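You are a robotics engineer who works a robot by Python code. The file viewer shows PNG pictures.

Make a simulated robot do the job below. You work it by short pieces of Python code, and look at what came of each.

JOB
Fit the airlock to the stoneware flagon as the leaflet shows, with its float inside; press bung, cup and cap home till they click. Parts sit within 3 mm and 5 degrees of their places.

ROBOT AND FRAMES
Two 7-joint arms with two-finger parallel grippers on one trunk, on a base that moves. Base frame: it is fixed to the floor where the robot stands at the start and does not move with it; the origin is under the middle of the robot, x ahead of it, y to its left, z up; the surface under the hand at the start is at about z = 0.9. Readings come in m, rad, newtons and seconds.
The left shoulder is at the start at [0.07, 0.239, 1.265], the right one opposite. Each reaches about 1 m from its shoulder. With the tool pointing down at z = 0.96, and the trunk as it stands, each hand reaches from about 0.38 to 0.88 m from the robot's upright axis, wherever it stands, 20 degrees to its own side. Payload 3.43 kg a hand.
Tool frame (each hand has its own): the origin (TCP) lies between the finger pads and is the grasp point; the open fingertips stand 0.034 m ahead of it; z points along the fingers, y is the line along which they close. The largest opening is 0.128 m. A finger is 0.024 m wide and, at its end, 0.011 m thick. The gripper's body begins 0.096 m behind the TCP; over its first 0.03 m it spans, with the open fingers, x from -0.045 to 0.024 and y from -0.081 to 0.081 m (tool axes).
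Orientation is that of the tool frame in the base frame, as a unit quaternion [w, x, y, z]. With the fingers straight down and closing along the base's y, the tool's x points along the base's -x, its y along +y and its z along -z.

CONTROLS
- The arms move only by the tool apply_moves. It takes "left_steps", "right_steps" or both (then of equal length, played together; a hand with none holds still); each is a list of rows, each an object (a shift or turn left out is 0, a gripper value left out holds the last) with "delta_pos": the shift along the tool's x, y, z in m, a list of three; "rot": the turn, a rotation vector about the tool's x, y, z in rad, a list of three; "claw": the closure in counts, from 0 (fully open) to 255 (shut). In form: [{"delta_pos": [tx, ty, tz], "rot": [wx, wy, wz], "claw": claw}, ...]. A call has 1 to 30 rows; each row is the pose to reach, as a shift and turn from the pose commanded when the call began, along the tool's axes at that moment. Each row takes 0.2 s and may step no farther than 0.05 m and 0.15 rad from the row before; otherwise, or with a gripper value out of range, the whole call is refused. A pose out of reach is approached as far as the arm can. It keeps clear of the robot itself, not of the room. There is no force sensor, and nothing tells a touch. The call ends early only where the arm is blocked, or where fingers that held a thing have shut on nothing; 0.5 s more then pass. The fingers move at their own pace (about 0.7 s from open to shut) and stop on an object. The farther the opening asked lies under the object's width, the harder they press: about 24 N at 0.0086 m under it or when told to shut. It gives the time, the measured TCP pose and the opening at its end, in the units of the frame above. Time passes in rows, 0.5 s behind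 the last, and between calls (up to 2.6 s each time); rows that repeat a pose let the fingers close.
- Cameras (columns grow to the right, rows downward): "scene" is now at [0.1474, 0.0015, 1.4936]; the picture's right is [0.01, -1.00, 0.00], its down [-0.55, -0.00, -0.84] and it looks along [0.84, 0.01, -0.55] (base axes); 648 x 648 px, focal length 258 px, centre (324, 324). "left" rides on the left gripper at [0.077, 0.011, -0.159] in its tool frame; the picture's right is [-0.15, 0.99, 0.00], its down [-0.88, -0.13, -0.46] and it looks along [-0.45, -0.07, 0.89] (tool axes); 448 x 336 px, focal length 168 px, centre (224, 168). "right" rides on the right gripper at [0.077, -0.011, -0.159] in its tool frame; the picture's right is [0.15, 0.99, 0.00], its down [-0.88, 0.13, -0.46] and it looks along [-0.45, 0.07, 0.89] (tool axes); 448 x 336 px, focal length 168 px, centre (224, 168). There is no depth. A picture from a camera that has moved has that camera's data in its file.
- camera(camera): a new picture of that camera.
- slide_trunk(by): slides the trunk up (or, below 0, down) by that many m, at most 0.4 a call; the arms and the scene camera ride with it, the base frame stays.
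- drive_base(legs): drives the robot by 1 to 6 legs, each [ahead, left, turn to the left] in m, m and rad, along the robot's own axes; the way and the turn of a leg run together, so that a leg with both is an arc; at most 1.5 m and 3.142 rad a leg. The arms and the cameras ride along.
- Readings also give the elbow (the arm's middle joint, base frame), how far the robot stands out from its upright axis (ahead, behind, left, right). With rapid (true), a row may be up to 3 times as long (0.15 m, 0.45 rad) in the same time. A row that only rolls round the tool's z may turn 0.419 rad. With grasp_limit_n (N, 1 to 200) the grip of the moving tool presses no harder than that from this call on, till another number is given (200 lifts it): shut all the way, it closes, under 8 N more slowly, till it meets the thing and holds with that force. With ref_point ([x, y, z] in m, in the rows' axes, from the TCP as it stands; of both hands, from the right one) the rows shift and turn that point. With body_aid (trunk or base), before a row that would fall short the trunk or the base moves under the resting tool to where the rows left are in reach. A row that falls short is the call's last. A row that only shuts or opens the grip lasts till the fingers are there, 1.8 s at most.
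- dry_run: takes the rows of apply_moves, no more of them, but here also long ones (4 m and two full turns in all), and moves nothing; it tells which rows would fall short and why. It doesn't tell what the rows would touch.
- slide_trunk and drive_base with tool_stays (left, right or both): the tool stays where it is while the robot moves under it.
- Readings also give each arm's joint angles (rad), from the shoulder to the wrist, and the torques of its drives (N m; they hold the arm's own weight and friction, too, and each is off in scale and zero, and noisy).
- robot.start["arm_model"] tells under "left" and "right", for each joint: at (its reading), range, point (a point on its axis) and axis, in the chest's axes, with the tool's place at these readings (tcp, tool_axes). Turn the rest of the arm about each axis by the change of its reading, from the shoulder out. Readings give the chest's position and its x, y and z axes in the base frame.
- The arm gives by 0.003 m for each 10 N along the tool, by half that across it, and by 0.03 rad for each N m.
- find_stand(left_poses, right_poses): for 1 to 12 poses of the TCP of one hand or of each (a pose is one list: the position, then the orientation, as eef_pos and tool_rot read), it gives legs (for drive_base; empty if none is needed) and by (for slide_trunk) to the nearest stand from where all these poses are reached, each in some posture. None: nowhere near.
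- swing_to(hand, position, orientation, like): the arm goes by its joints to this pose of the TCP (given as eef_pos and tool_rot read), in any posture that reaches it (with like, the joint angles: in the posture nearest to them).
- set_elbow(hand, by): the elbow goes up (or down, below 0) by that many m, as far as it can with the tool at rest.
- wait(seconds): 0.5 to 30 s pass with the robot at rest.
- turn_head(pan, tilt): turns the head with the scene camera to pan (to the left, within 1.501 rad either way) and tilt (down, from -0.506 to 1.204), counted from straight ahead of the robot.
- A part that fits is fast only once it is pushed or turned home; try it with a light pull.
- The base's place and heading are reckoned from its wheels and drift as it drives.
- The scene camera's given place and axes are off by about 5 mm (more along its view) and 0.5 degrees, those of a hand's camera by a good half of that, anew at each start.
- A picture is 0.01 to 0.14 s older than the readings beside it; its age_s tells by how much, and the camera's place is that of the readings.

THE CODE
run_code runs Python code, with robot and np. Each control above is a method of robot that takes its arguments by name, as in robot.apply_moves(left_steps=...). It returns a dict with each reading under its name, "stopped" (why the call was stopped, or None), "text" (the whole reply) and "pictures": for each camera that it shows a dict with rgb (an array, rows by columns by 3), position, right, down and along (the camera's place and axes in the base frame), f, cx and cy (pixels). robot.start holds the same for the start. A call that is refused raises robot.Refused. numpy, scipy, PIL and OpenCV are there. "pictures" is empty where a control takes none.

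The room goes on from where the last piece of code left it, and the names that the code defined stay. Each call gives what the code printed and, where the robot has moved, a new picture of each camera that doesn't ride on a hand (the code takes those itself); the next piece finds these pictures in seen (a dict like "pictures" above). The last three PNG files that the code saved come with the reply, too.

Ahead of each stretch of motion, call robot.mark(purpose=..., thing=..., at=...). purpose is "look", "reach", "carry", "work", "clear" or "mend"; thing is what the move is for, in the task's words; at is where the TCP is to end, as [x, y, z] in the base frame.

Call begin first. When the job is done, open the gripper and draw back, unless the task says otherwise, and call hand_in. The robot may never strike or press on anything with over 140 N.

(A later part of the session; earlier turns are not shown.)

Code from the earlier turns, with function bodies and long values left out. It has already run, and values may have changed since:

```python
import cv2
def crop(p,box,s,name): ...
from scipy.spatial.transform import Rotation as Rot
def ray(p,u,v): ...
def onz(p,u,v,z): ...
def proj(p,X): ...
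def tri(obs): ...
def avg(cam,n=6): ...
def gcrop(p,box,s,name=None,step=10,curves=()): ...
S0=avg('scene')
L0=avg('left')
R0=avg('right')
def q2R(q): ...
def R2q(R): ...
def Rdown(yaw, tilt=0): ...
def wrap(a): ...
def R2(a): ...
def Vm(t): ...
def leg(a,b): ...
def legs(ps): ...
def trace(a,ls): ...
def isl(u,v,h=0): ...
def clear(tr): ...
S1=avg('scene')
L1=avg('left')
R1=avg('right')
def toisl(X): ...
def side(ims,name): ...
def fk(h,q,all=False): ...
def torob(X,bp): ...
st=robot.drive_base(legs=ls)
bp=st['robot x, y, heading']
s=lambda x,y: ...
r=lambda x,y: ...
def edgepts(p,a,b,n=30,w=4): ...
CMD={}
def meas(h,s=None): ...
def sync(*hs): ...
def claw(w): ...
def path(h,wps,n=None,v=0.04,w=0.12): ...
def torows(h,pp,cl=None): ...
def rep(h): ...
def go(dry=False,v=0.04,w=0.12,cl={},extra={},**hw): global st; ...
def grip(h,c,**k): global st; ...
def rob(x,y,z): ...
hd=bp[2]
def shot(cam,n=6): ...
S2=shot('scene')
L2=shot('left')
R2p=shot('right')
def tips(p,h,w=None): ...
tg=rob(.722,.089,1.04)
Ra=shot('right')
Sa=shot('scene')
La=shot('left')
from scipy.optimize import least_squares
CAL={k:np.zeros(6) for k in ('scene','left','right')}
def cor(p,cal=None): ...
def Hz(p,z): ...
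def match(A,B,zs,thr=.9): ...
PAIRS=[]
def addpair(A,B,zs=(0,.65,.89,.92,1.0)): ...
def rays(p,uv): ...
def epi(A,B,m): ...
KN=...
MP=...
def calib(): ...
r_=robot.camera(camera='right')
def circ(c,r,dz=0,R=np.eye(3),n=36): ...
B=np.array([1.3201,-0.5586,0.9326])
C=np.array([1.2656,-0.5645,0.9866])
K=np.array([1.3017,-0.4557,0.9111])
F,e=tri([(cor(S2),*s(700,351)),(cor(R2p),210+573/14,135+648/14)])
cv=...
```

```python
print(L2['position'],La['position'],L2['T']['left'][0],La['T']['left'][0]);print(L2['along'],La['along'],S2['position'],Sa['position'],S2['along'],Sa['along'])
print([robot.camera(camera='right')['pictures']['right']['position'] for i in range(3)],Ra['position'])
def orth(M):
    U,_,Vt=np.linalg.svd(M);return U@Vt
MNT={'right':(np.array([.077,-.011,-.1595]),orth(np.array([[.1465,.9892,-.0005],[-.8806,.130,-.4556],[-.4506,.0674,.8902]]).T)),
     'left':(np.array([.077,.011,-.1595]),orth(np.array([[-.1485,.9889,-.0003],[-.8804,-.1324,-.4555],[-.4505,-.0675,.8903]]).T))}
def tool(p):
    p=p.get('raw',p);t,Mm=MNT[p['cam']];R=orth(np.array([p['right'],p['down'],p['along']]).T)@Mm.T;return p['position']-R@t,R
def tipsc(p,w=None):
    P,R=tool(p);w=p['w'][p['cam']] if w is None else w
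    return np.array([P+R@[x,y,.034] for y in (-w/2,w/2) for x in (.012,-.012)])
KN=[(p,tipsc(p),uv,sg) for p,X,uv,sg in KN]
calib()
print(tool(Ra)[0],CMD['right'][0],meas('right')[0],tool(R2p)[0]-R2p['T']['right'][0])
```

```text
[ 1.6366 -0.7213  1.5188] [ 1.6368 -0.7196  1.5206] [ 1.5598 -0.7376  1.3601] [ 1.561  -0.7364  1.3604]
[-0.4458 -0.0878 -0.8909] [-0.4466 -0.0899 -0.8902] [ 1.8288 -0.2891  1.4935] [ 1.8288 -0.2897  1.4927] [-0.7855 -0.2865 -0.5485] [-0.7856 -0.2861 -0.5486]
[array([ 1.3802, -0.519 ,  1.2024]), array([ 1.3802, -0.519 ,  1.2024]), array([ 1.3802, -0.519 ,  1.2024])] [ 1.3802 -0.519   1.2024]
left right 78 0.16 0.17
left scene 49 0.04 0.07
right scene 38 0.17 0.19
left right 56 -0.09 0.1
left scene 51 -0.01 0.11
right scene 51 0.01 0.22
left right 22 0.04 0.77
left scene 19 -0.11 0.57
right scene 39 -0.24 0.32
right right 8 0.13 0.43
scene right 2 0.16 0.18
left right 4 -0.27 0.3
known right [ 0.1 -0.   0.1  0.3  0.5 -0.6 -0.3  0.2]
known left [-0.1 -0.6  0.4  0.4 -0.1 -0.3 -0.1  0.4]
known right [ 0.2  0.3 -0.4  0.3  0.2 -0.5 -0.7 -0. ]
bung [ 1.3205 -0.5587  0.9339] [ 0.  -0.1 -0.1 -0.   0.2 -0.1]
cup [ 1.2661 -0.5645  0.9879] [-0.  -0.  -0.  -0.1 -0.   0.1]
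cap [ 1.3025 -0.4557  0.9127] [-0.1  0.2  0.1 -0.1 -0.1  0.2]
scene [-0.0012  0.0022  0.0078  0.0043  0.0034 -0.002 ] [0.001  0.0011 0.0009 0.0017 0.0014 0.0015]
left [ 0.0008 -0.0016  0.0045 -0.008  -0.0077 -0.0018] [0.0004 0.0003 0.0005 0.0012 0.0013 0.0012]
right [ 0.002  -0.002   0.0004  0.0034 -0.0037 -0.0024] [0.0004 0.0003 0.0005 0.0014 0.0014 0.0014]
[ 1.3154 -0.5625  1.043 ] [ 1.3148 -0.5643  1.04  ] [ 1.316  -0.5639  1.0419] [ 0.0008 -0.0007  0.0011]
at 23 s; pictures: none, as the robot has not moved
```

```python
B=np.array([1.3205,-0.5587,0.9335])
CMD['right']=(CMD['right'][0]+[.0008,.0005,.0016],CMD['right'][1])
tg=B+[0,0,.034-.0085]
robot.mark(purpose='reach',thing='bung',at=tg.tolist())
go(right=[(tg,None)],v=.025)
Rb=shot('right');Sb=shot('scene');print(tool(Rb)[0],tg)
cv=[circ(B,.0205),circ(B,.0055),circ(B,.0205,-.010),tipsc(Rb)]
side([gcrop(cor(Rb),(185,120,260,195),11,None,10,cv),gcrop(cor(Sb),(275,355,320,400),18,None,5,cv)],'a.png');gcrop(Rb,(90,60,330,240),5,'b.png')
```

```text
right t 24.7 pos [ 1.3195 -0.5584  0.9615] err mm [-1.   0.3  2.5] rot err deg [-0.14  0.09  0.07] w 0.0699 q [1.604, -0.101, -1.894, 0.874, -1.333, 1.339, -2.302] tq [29.71, -0.57, 6.57, -0.97, -0.19, -0.25, -0.02] chest z 1.2634 stopped None
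[ 1.3199 -0.5589  0.9605] [ 1.3205 -0.5587  0.959 ]
at 25 s; pictures: scene, a.png, b.png
```

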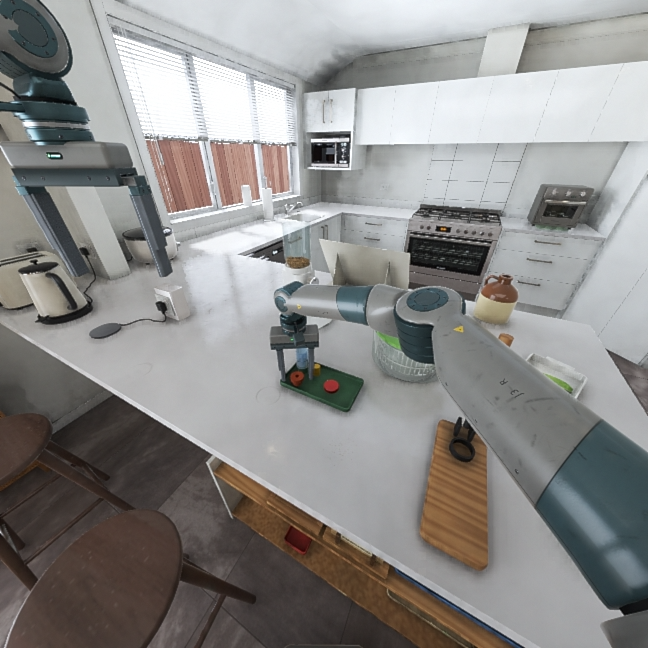

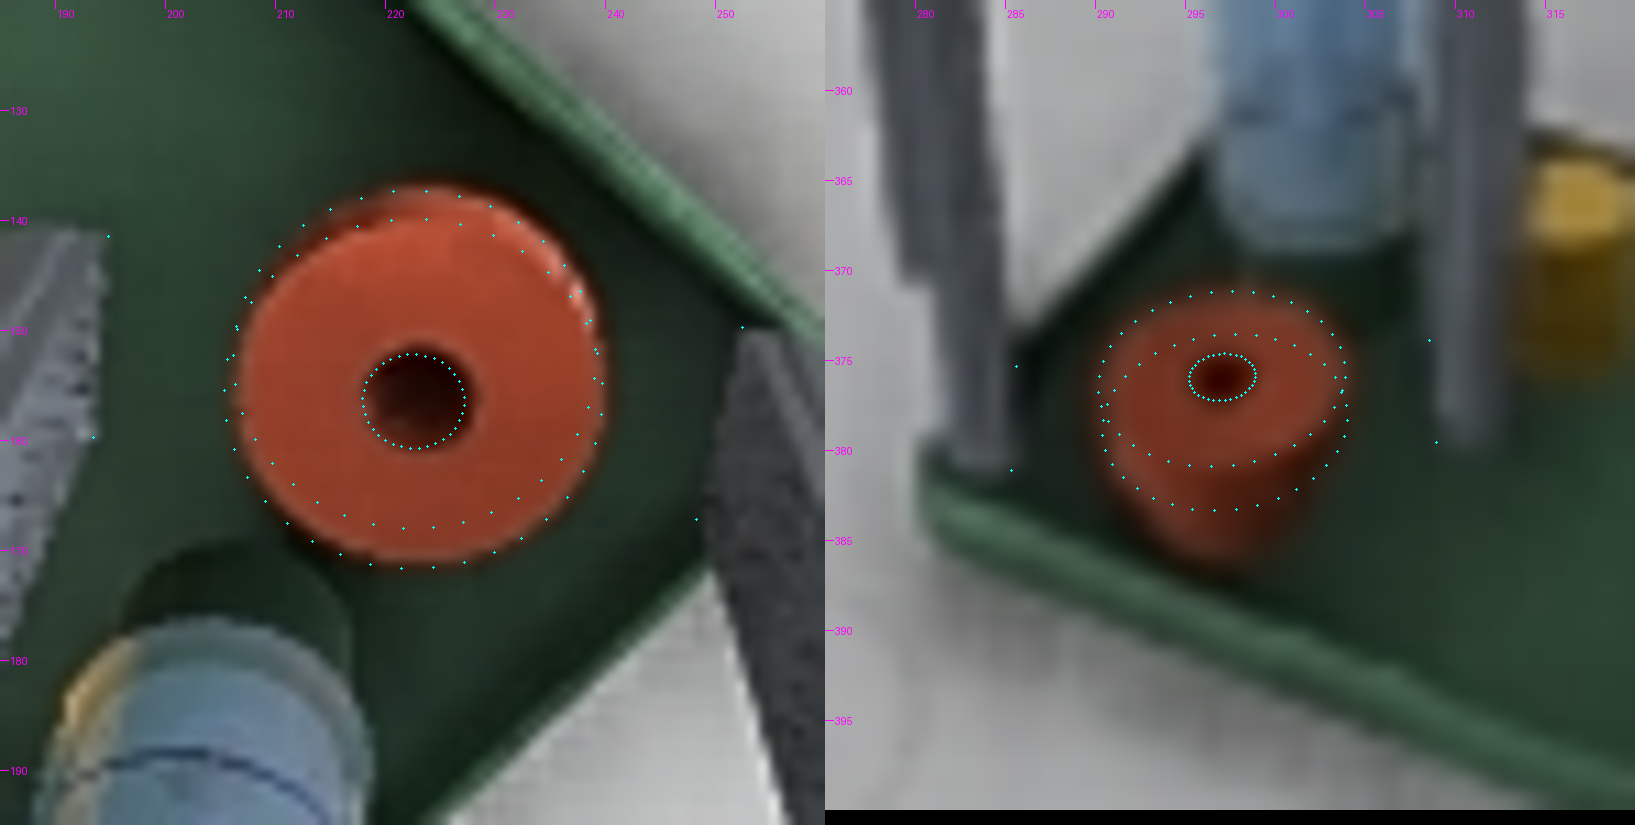

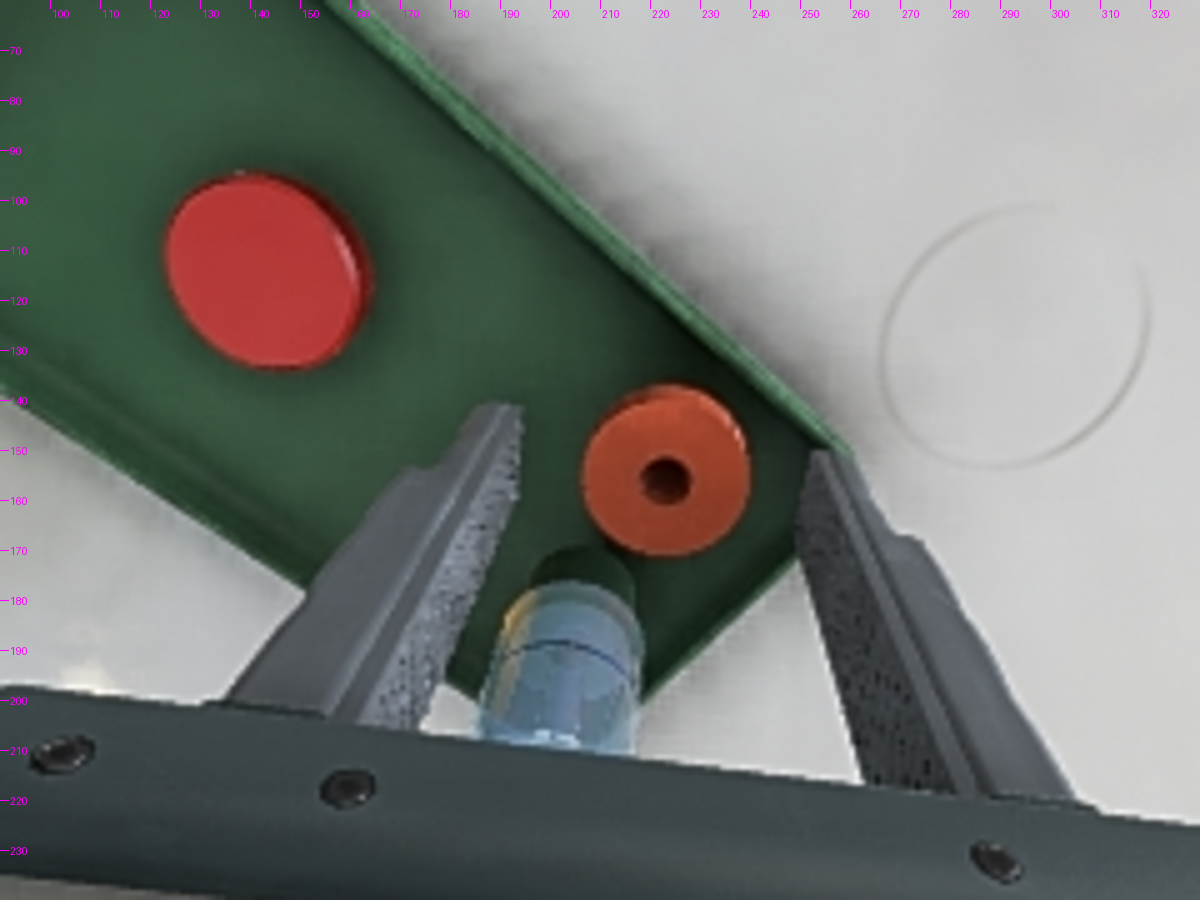

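```python
X,e=tri([(cor(Rb),223.0,156.1),(cor(Sb),275+(1221-825)/18,355+378/18)]);P,R=tool(Rb);print(X,e,R.T@(X-P))
def step(h,dp,cl=None,then=None,**k):
    global st
    pp=[(CMD[h][0]+np.array(d),CMD[h][1]) for d in np.atleast_2d(dp)];rows=torows(h,pp,cl)
    if then is not None: rows.append(dict(rows[-1],claw=then))
    st=robot.apply_moves(**{h+'_steps':rows},**k);CMD[h]=pp[-1];rep(h)
step('right',[.001,.0002,-.002],then=255)
Rc=shot('right');Sc=shot('scene')
side([gcrop(cor(Rc),(185,120,260,195),11,None,10,[tipsc(Rc)]),gcrop(cor(Sc),(275,355,320,400),18,None,5,[tipsc(Rc)])],'a.png')
```

```text
[ 1.3215 -0.5585  0.9343] [array([-0.0789, -0.0141]), array([-0.0319,  0.0002])] [0.0017 0.0003 0.0262]
right t 25.8 pos [ 1.3221 -0.5587  0.959 ] err mm [ 0.6 -0.2  2. ] rot err deg [-0.14  0.09  0.07] w 0.0386 q [1.602, -0.099, -1.895, 0.88, -1.337, 1.335, -2.295] tq [29.46, -0.25, 6.2, -0.51, 0.09, 0.05, -0.08] chest z 1.2634 stopped None
at 26 s; pictures: scene, a.png
```

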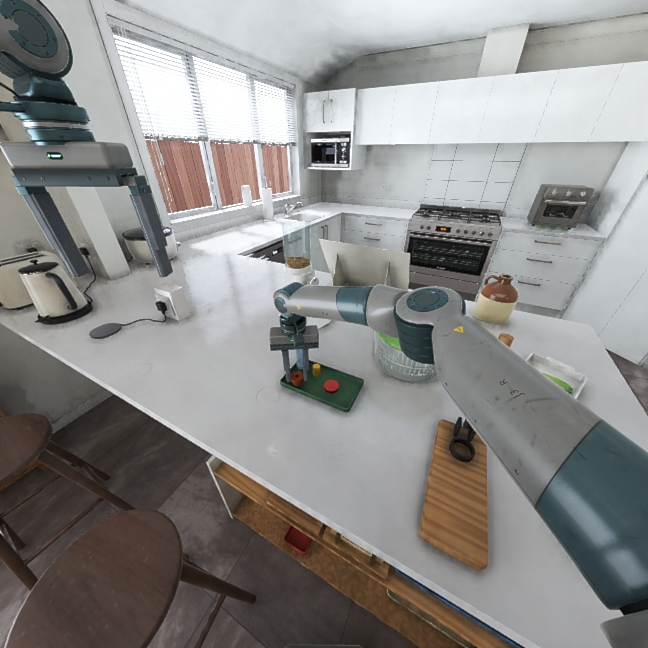

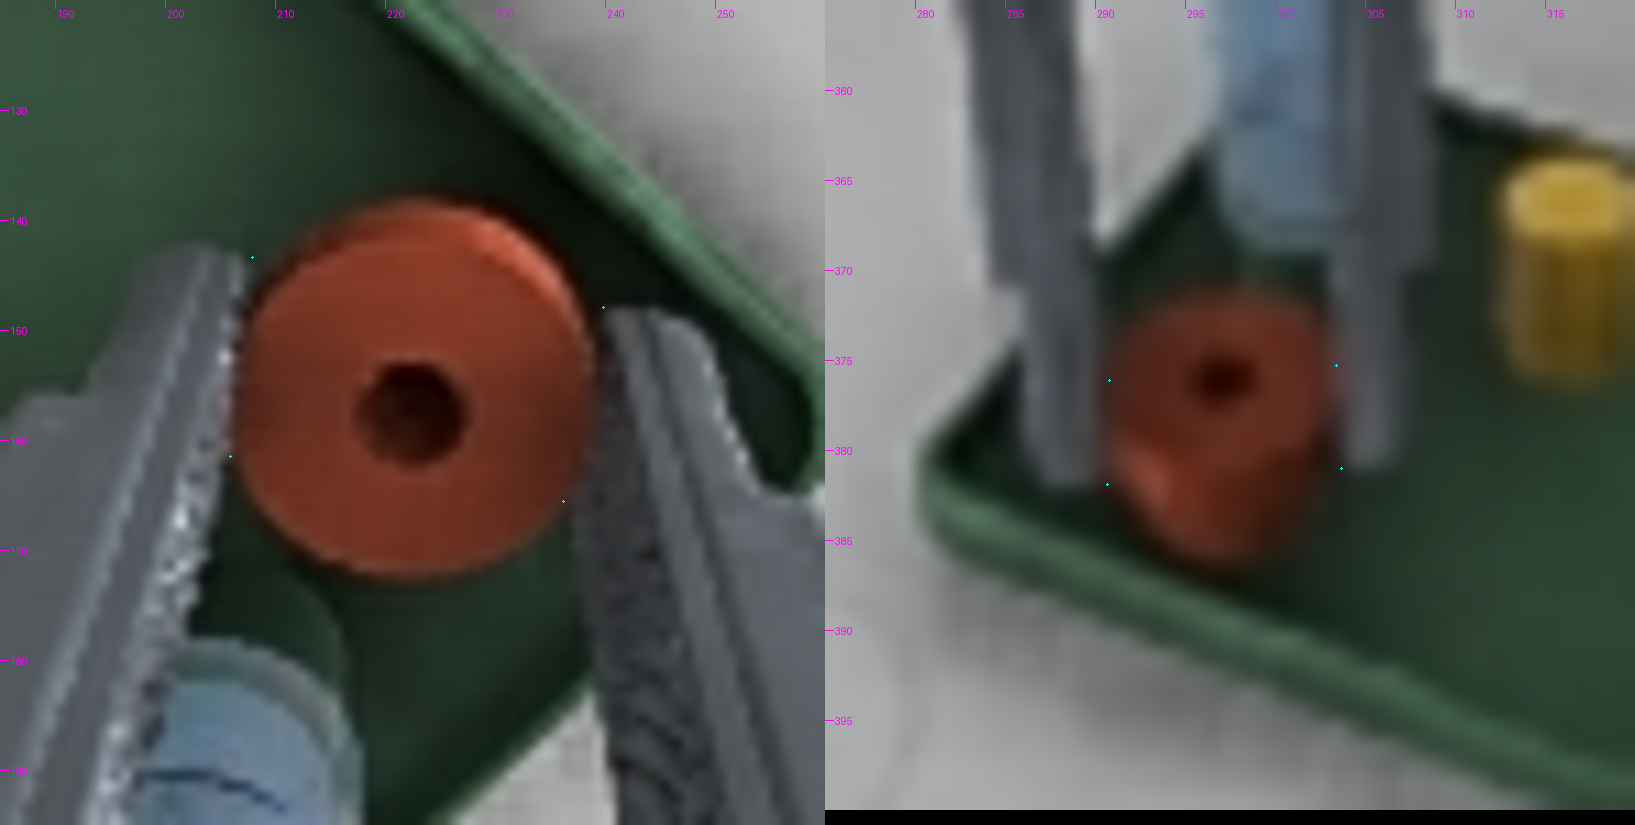

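```python
CMD['right']=(CMD['right'][0]+[0,0,.0013],Rot.from_rotvec(np.radians([-.1,.06,0])).as_matrix()@CMD['right'][1])
tg=rob(.50,-.15,1.33)
robot.mark(purpose='carry',thing='bung',at=tg.tolist())
go(right=[(rob(.712,.088,1.03),None),(rob(.66,.03,1.19),Rdown(hd+.05)),(tg,Rdown(hd))])
Rd=shot('right');Sd=shot('scene');Ld=shot('left')
def around(p,X,r,s,cv=(),step=5):
    p=cor(p);c=proj(p,X).round().astype(int);return gcrop(p,(c[0]-r,c[1]-r,c[0]+r,c[1]+r),s,None,step,cv)
P,R=tool(Rd);Bt=P+R@[0,0,.0245]
cv=[circ(Bt,.020),circ(Bt,.0058),circ(Bt,.020,-.011),circ(Bt,.012,-.033),tipsc(Rd)]
side([around(Sd,Bt-[0,0,.012],25,18,cv),around(Rd,Bt,30,14,cv)],'a.png');print(proj(cor(Ld),Bt));around(Ld,Bt,40,10,cv).save('b.png')
```

```text
right t 27.8 pos [ 1.3431 -0.5096  1.158 ] err mm [ -99.9 -246.3 -172. ] rot err deg [0.11 0.02 3.44] w 0.0 q [1.897, 0.058, -1.785, 1.148, -1.197, 1.531, -2.154] tq [28.54, 1.16, 7.78, -1.96, -0.04, -0.03, -0.07] chest z 1.2659 stopped stopped in row 7 (right hand): the held thing left the tool; the commanded pose is now the measured one
[127.3814 182.7981]
at 28 s; pictures: scene, a.png, b.png
```

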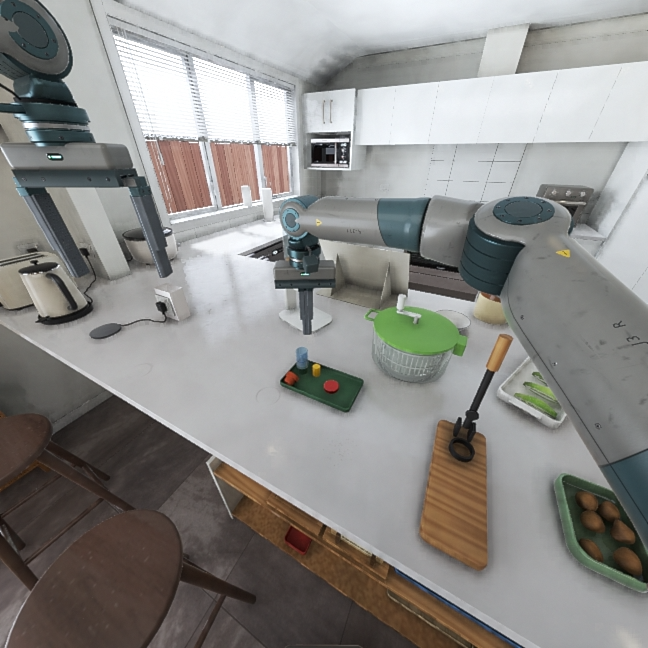

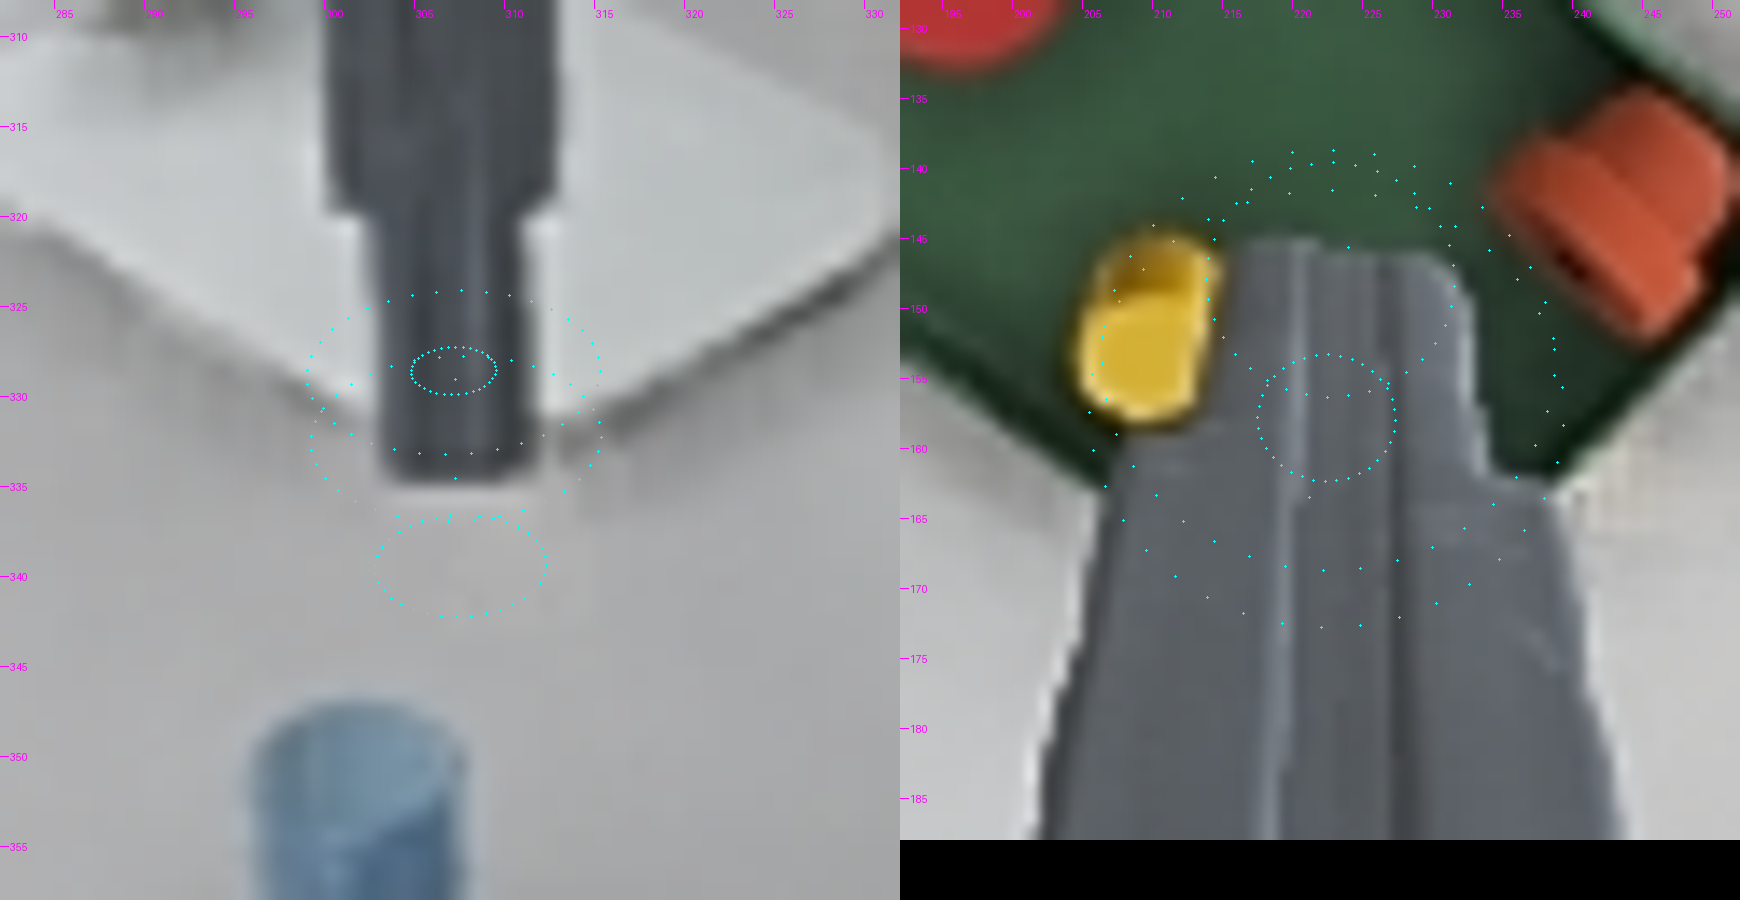

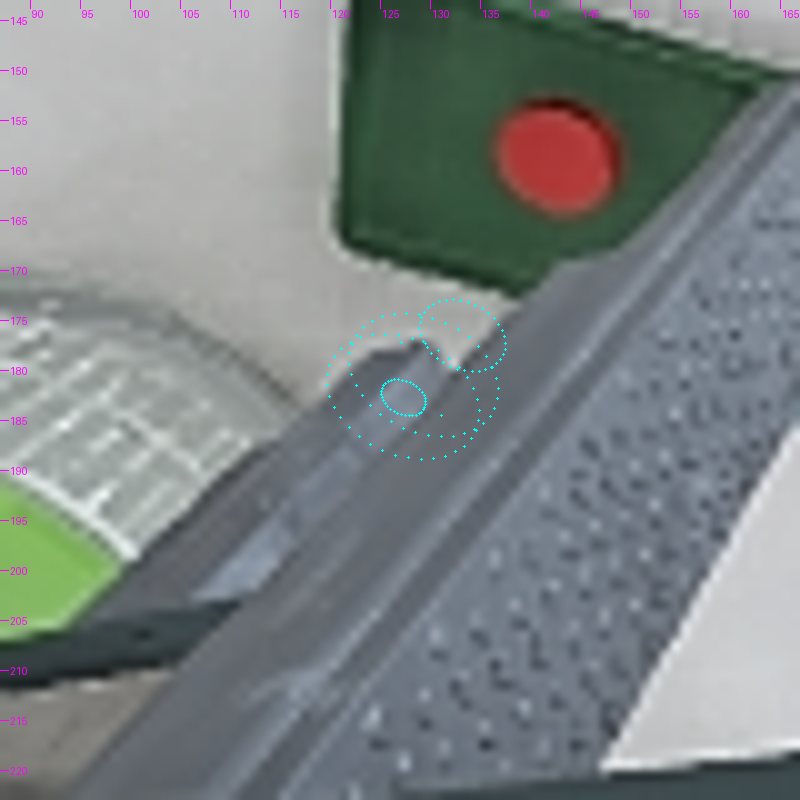

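```python
sync('right');print(st['text'])
side([gcrop(Sd,(275,355,320,400),18,None,5),gcrop(Rd,(222,118,272,168),16,None,5)],'a.png');gcrop(Rd,(130,60,310,200),6,'b.png')
side([gcrop(Sc,(270,340,370,420),8,None,10),gcrop(Sd,(270,340,370,420),8,None,10)],'c.png')
```

```text
time_s: 27.8
left_eef_pos: [1.5602, -0.7384, 1.3592]
left_tool_rot: [-0.001, 0.985, 0.173, 0.0]
left_gripper_width: 0.128
left_joint angles: [-0.452, 2.478, 0.705, 1.583, 2.356, -1.585, 0.548]
left_joint torques: [19.05, 10.26, 8.13, -5.25, 0.22, 0.1, 0.06]
left_elbow: [1.9002, -0.7794, 1.5728]
right_eef_pos: [1.3431, -0.5096, 1.158]
right_tool_rot: [-0.001, 0.98, 0.201, 0.0]
right_gripper_width: 0.0
right_joint angles: [1.897, 0.058, -1.785, 1.148, -1.197, 1.531, -2.154]
right_joint torques: [28.54, 1.16, 7.78, -1.96, -0.04, -0.03, -0.07]
right_elbow: [1.4372, -0.1791, 1.3958]
right joints allow a turn about the tool's z of: [5.411, -0.873]
trunk travel left (down, up): [-0.745, 0.195]
robot x, y, heading: [1.9643, -0.2366, -2.797]
stands out: [0.733, 0.299, 0.577, 0.309]
chest position: [1.963, -0.2414, 1.2659]
chest axes: [[-0.9417, -0.3363, -0.0046], [0.3363, -0.9417, -0.0017], [-0.0038, -0.0031, 1.0]]
head pan, tilt: [0.007, 0.576]
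stopped in row 7 (right hand): the held thing left the tool; the commanded pose is now the measured one
at 28 s; pictures: a.png, b.png, c.png
```

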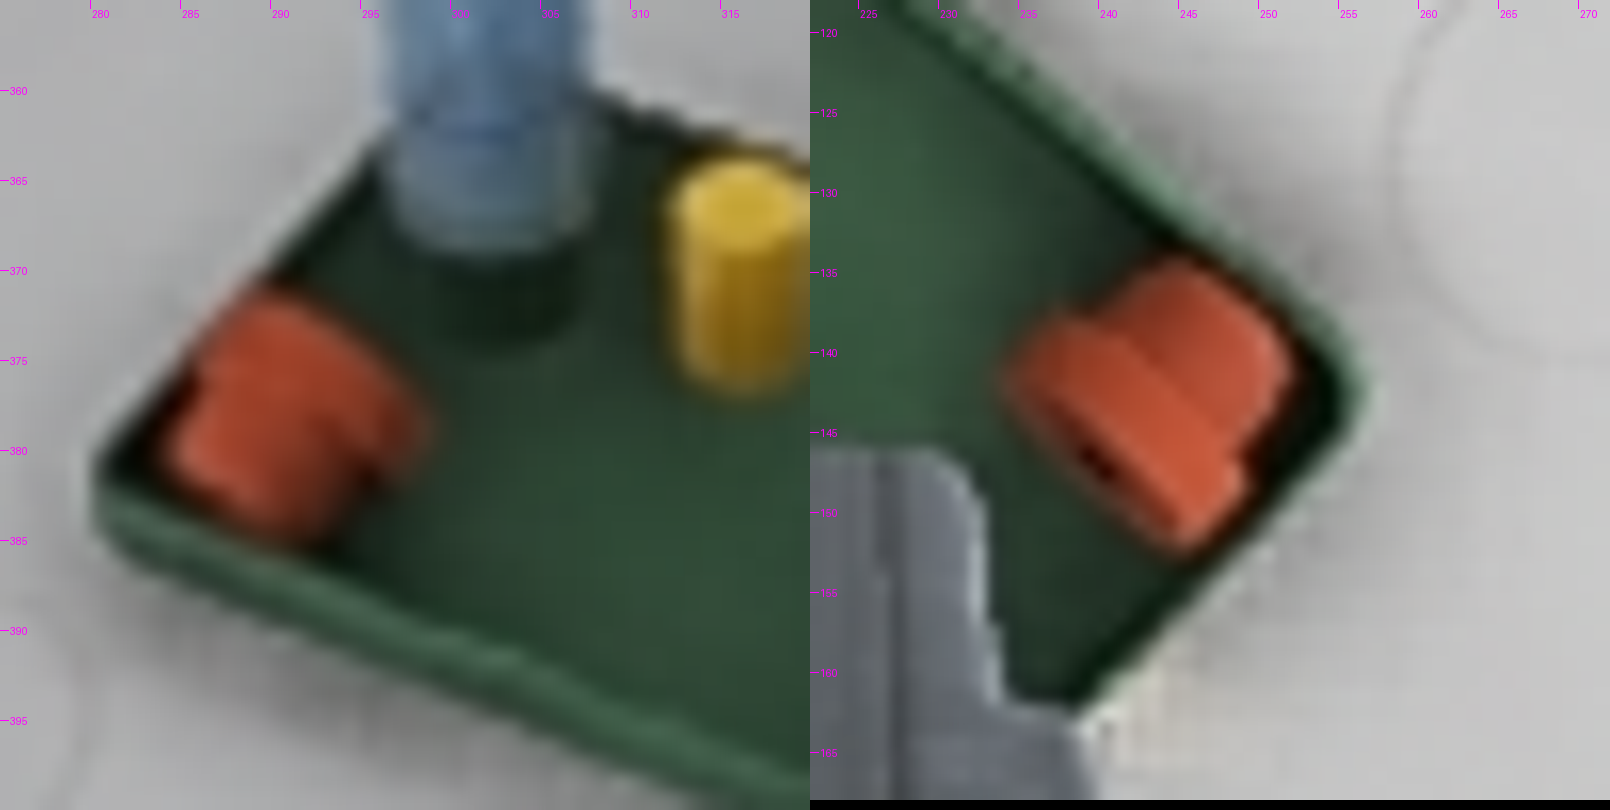

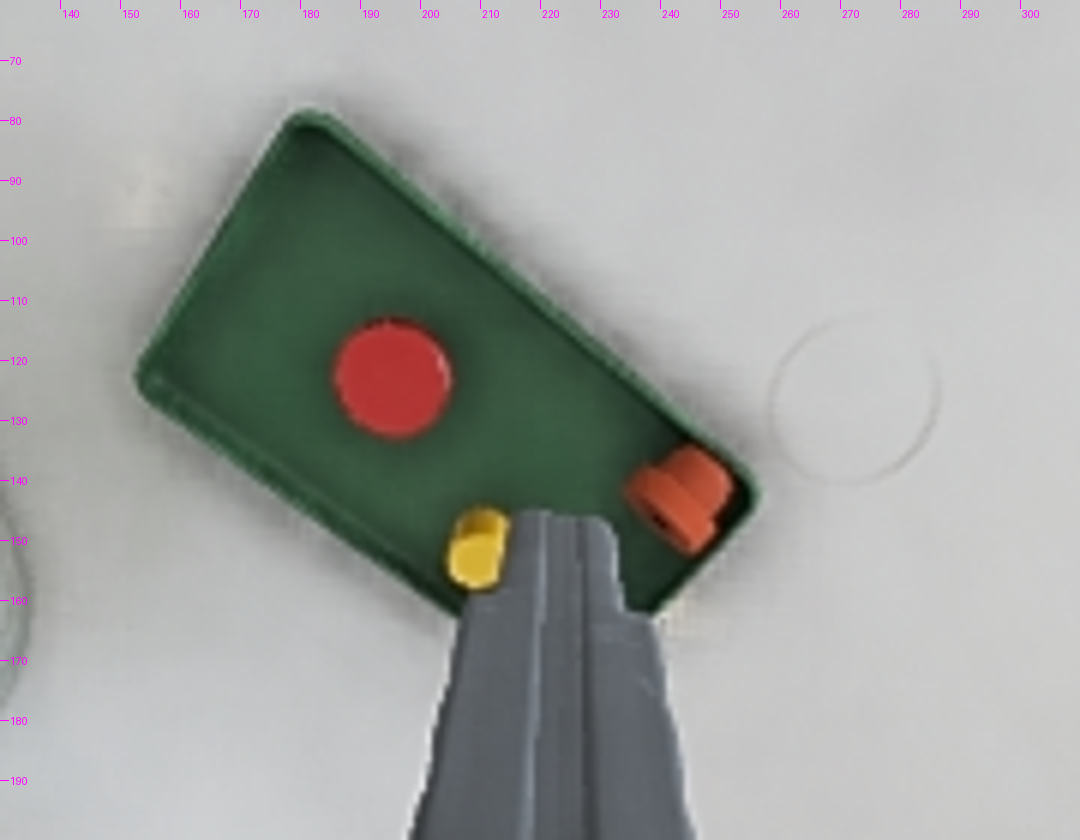

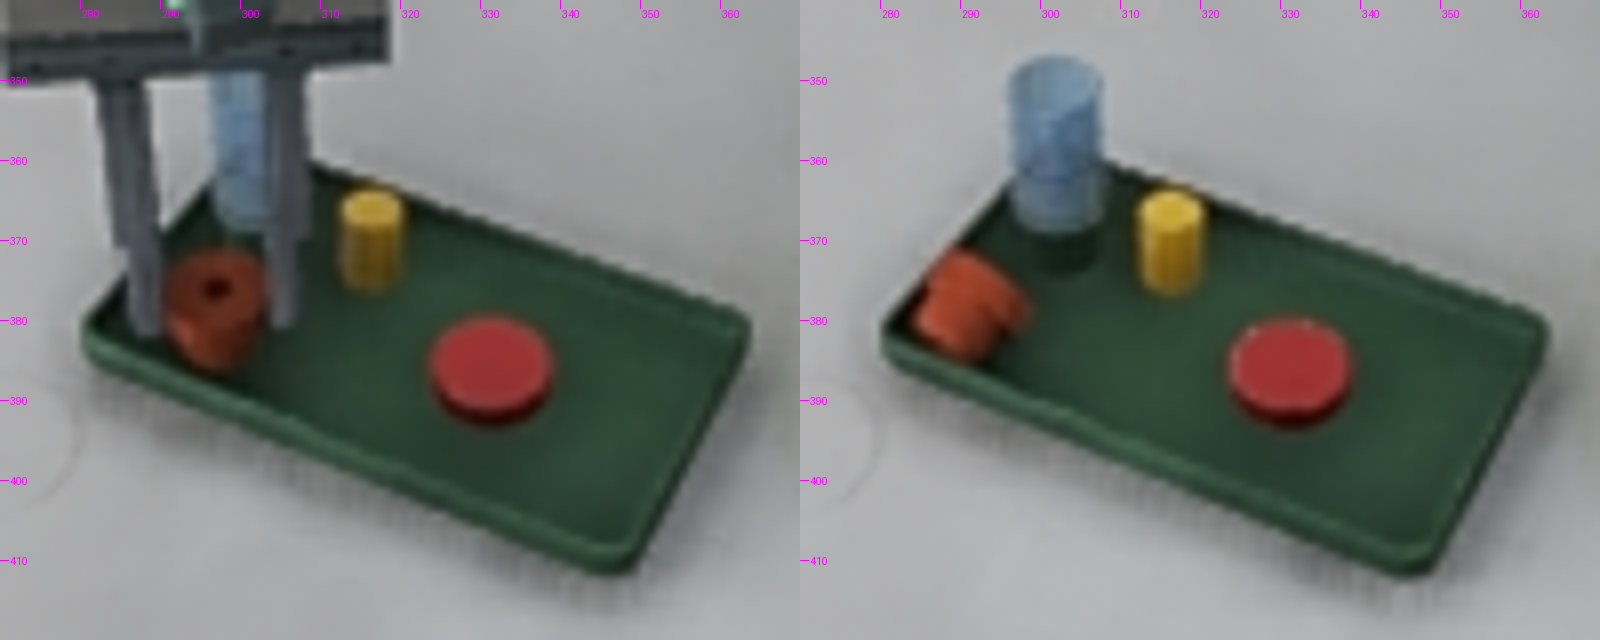

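```python
def frame(a):
    a=np.array(a,float);a/=np.linalg.norm(a);x=np.cross([0,1,0] if abs(a[1])<.9 else [1,0,0],a);x/=np.linalg.norm(x);return np.c_[x,np.cross(a,x),a]
def sil(p,box,top,ax,segs,ss=8,blur=.6):
    m=np.zeros(((box[3]-box[1])*ss,(box[2]-box[0])*ss),np.uint8);R=frame(ax)
    for sg in segs:
        uv=np.vstack([proj(p,circ(top,r,dz,R,48)) for r,dz in sg]);uv=((uv-box[:2])*ss-.5)*16
        cv2.fillConvexPoly(m,cv2.convexHull(uv.astype(np.int32)),255,cv2.LINE_8,4)
    m=cv2.resize(m.astype(np.float32)/255,None,fx=1/ss,fy=1/ss,interpolation=cv2.INTER_AREA);return cv2.GaussianBlur(m,(0,0),blur)
def red(p,box,lo=5,hi=60):
    a=p['rgbf'][box[1]:box[3],box[0]:box[2]];return np.clip((a[...,0]-a[...,1]-lo)/(hi-lo),0,1)
def axv(az,el): return np.array([np.cos(az)*np.cos(el),np.sin(az)*np.cos(el),np.sin(el)])
def bseg(th=.011,L=.032,r1=.0145,r2=.0125,r=.020): return [[(r-.001,0),(r,-.001),(r,-th)],[(r1,-th),(r2,-L)]]
vs=[(cor(Sd),(278,365,305,392)),(cor(Rd),(230,128,258,158))]
def res(x): return np.concatenate([(sil(p,b,x[:3],axv(x[3],x[4]),bseg(*x[5:]))-red(p,b)).ravel() for p,b in vs])
def lsq(f,x0,h,it=25):
    x=np.array(x0,float);h=np.array(h,float);lam=1e-3
    for k in range(it):
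        r=f(x);J=np.array([(f(x+e*h)-f(x-e*h))/2 for e in np.eye(len(x))]).T
        for _ in range(6):
            d=-np.linalg.solve(J.T@J+lam*np.eye(len(x)),J.T@r)
            if (f(x+d*h)**2).sum()<(r**2).sum(): x=x+d*h;lam/=3;break
            lam*=10
        else: break
    return x,(f(x)**2).sum()
t0=onz(cor(Rd),240,146.7,.922)
for el in (0,.3):
    x,c_=lsq(res,[*t0,np.pi-.1,el,.011,.032,.0145,.0125,.02],[.0005]*3+[.03,.03]+[.0005]*5);print(x,c_)
xb=x
def bcv(top,ax,segs): return [circ(top,r,dz,frame(ax)) for sg in segs for r,dz in sg]
cv=bcv(x[:3],axv(x[3],x[4]),bseg(*x[5:]))
side([gcrop(cor(Sd),(275,355,320,400),18,None,5,cv),gcrop(cor(Rd),(222,118,272,168),16,None,5,cv)],'a.png')
def bright(p,g=.6):
    q=dict(cor(p));q['rgb']=(255*(p['rgbf']/255)**g).astype(np.uint8);return q
side([gcrop(bright(Ra),(200,95,265,175),11,None,5),gcrop(bright(Rb),(180,80,270,210),7,None,10)],'b.png')
```

```text
[ 1.3145 -0.5769  0.9223  3.0143 -0.0713  0.0097  0.0284  0.0185  0.0112
  0.0194] 7.324883839529006
[ 1.3146 -0.5743  0.9296  2.8683  0.3672  0.0107  0.0294  0.0175  0.0126
  0.0197] 2.60784304391051
at 28 s; pictures: a.png, b.png
```

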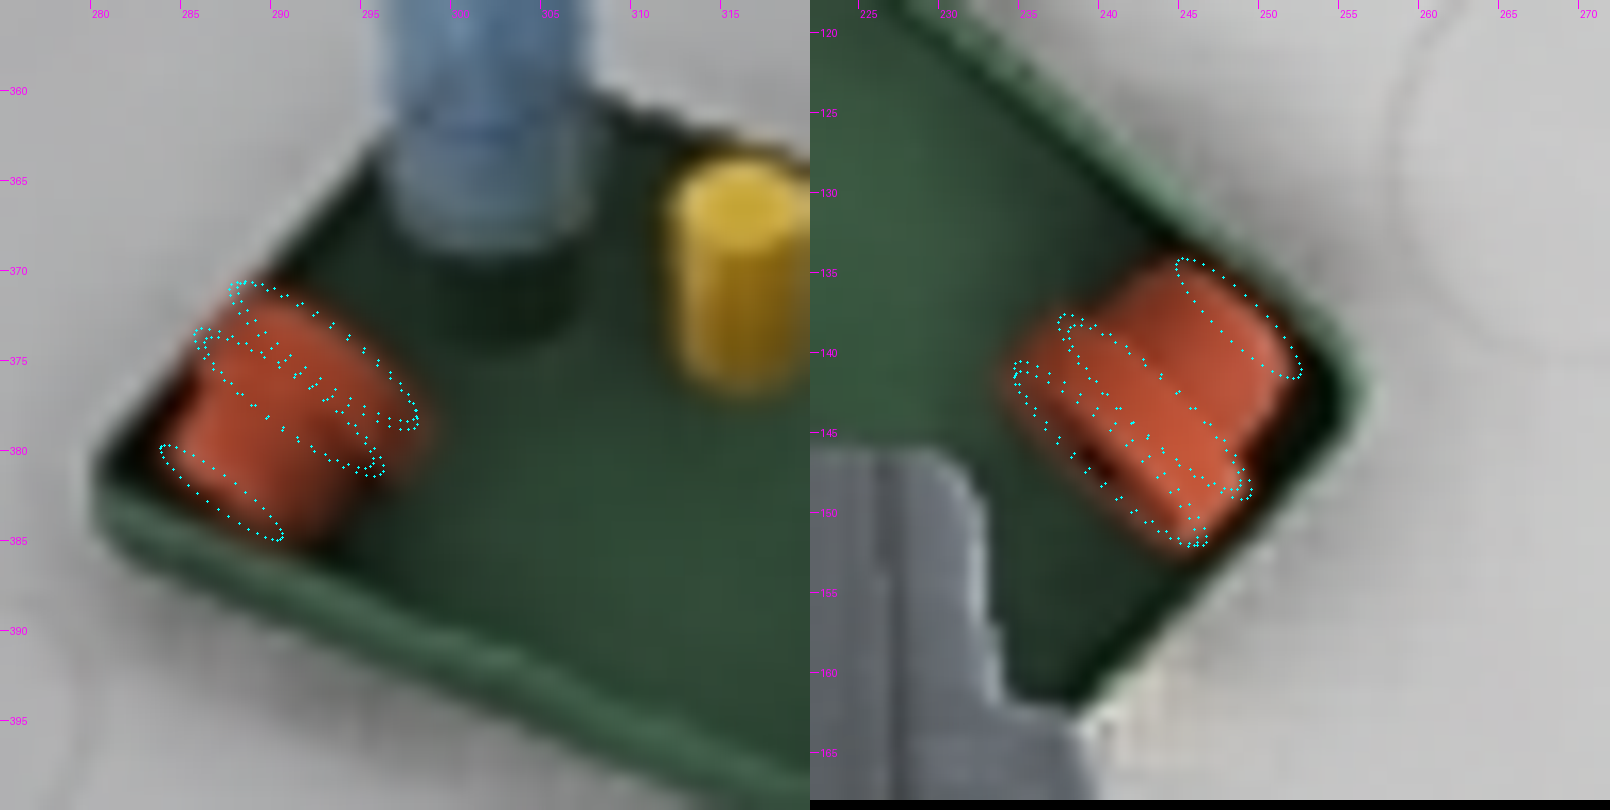

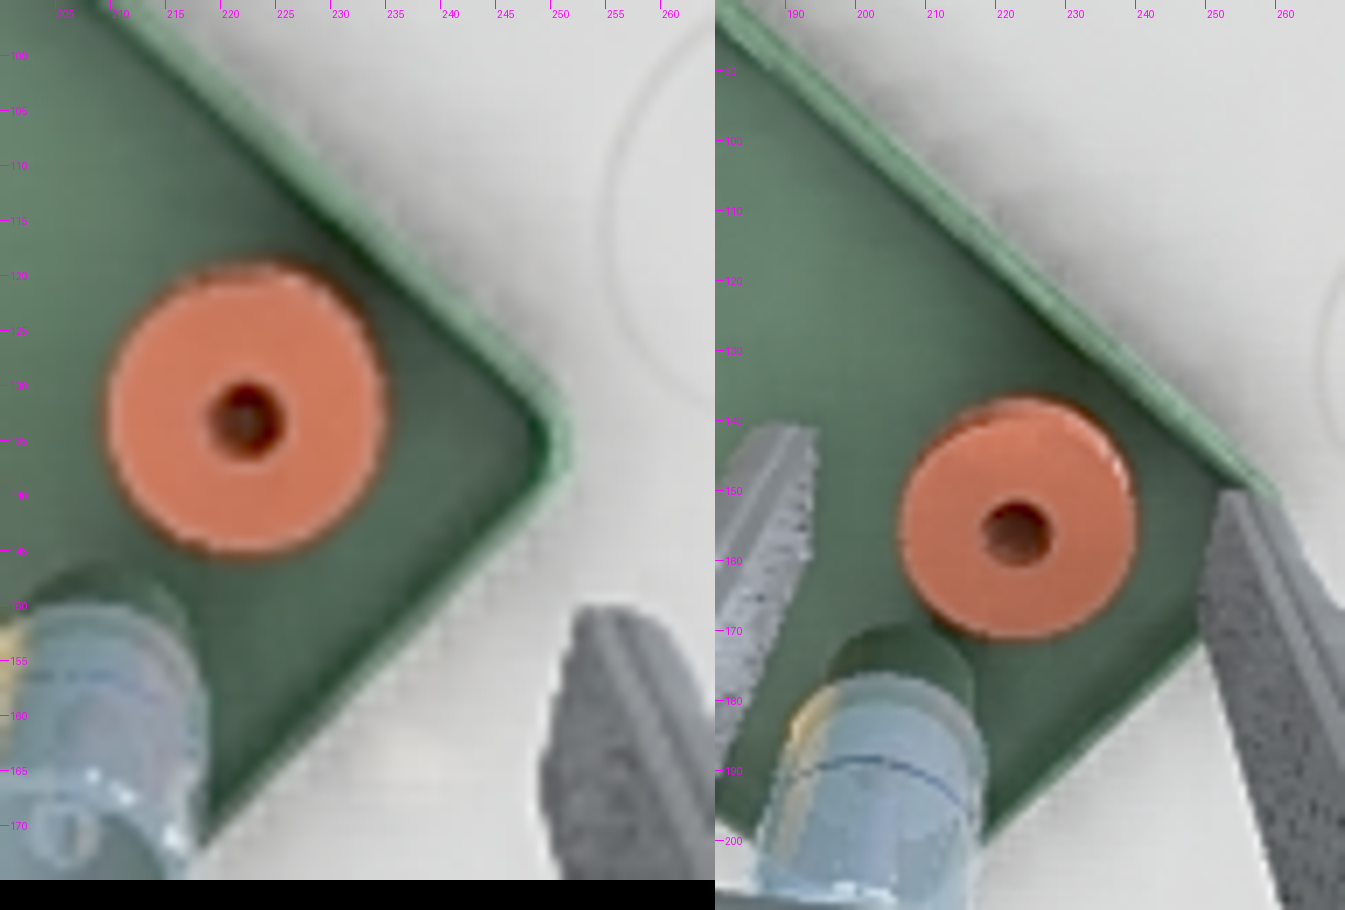

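```python
X,e=tri([(cor(Ra),200+562/11,95+452/11),(cor(Sd),275+97/18,355+468/18),(cor(Rd),222+(1358-810)/16,118+397/16)]);print('rim corner',X,e)
ax=axv(xb[3],xb[4]);Hc=xb[:3]-.0055*ax;print(Hc)
az=xb[3];fw=axv(az,0)
tg=np.r_[(Hc+fw*.003)[:2],1.03]
go(dry=True,right=[(tg,Rdown(az)),(tg-[0,0,.09],None)])
robot.mark(purpose='mend',thing='bung',at=(tg-[0,0,.085]).tolist())
go(right=[(tg,Rdown(az))],cl={'right':claw(.058)})
Re=shot('right');Se=shot('scene')
cv=bcv(xb[:3],ax,bseg(*xb[5:]))
side([around(Se,Hc,25,16,cv),around(Re,Hc,35,12,cv)],'a.png');gcrop(Re,(130,60,310,220),6,'b.png')
```

```text
rim corner [ 1.3397 -0.6056  0.9151] [array([0.3001, 0.0216]), array([0.1165, 0.0196]), array([-0.0724,  0.0298])]
[ 1.3195 -0.5757  0.9276]
10 every row is in reach
right t 30.3 pos [ 1.3169 -0.5751  1.0293] err mm [ 0.3 -0.2 -0.7] rot err deg [-0.03 -0.23  0.14] w 0.0584 q [1.696, -0.152, -1.89, 0.78, -1.239, 1.421, -1.639] tq [29.85, 0.36, 5.8, -1.96, -0.06, -0.07, -0.09] chest z 1.266 stopped None
at 30 s; pictures: scene, a.png, b.png
```

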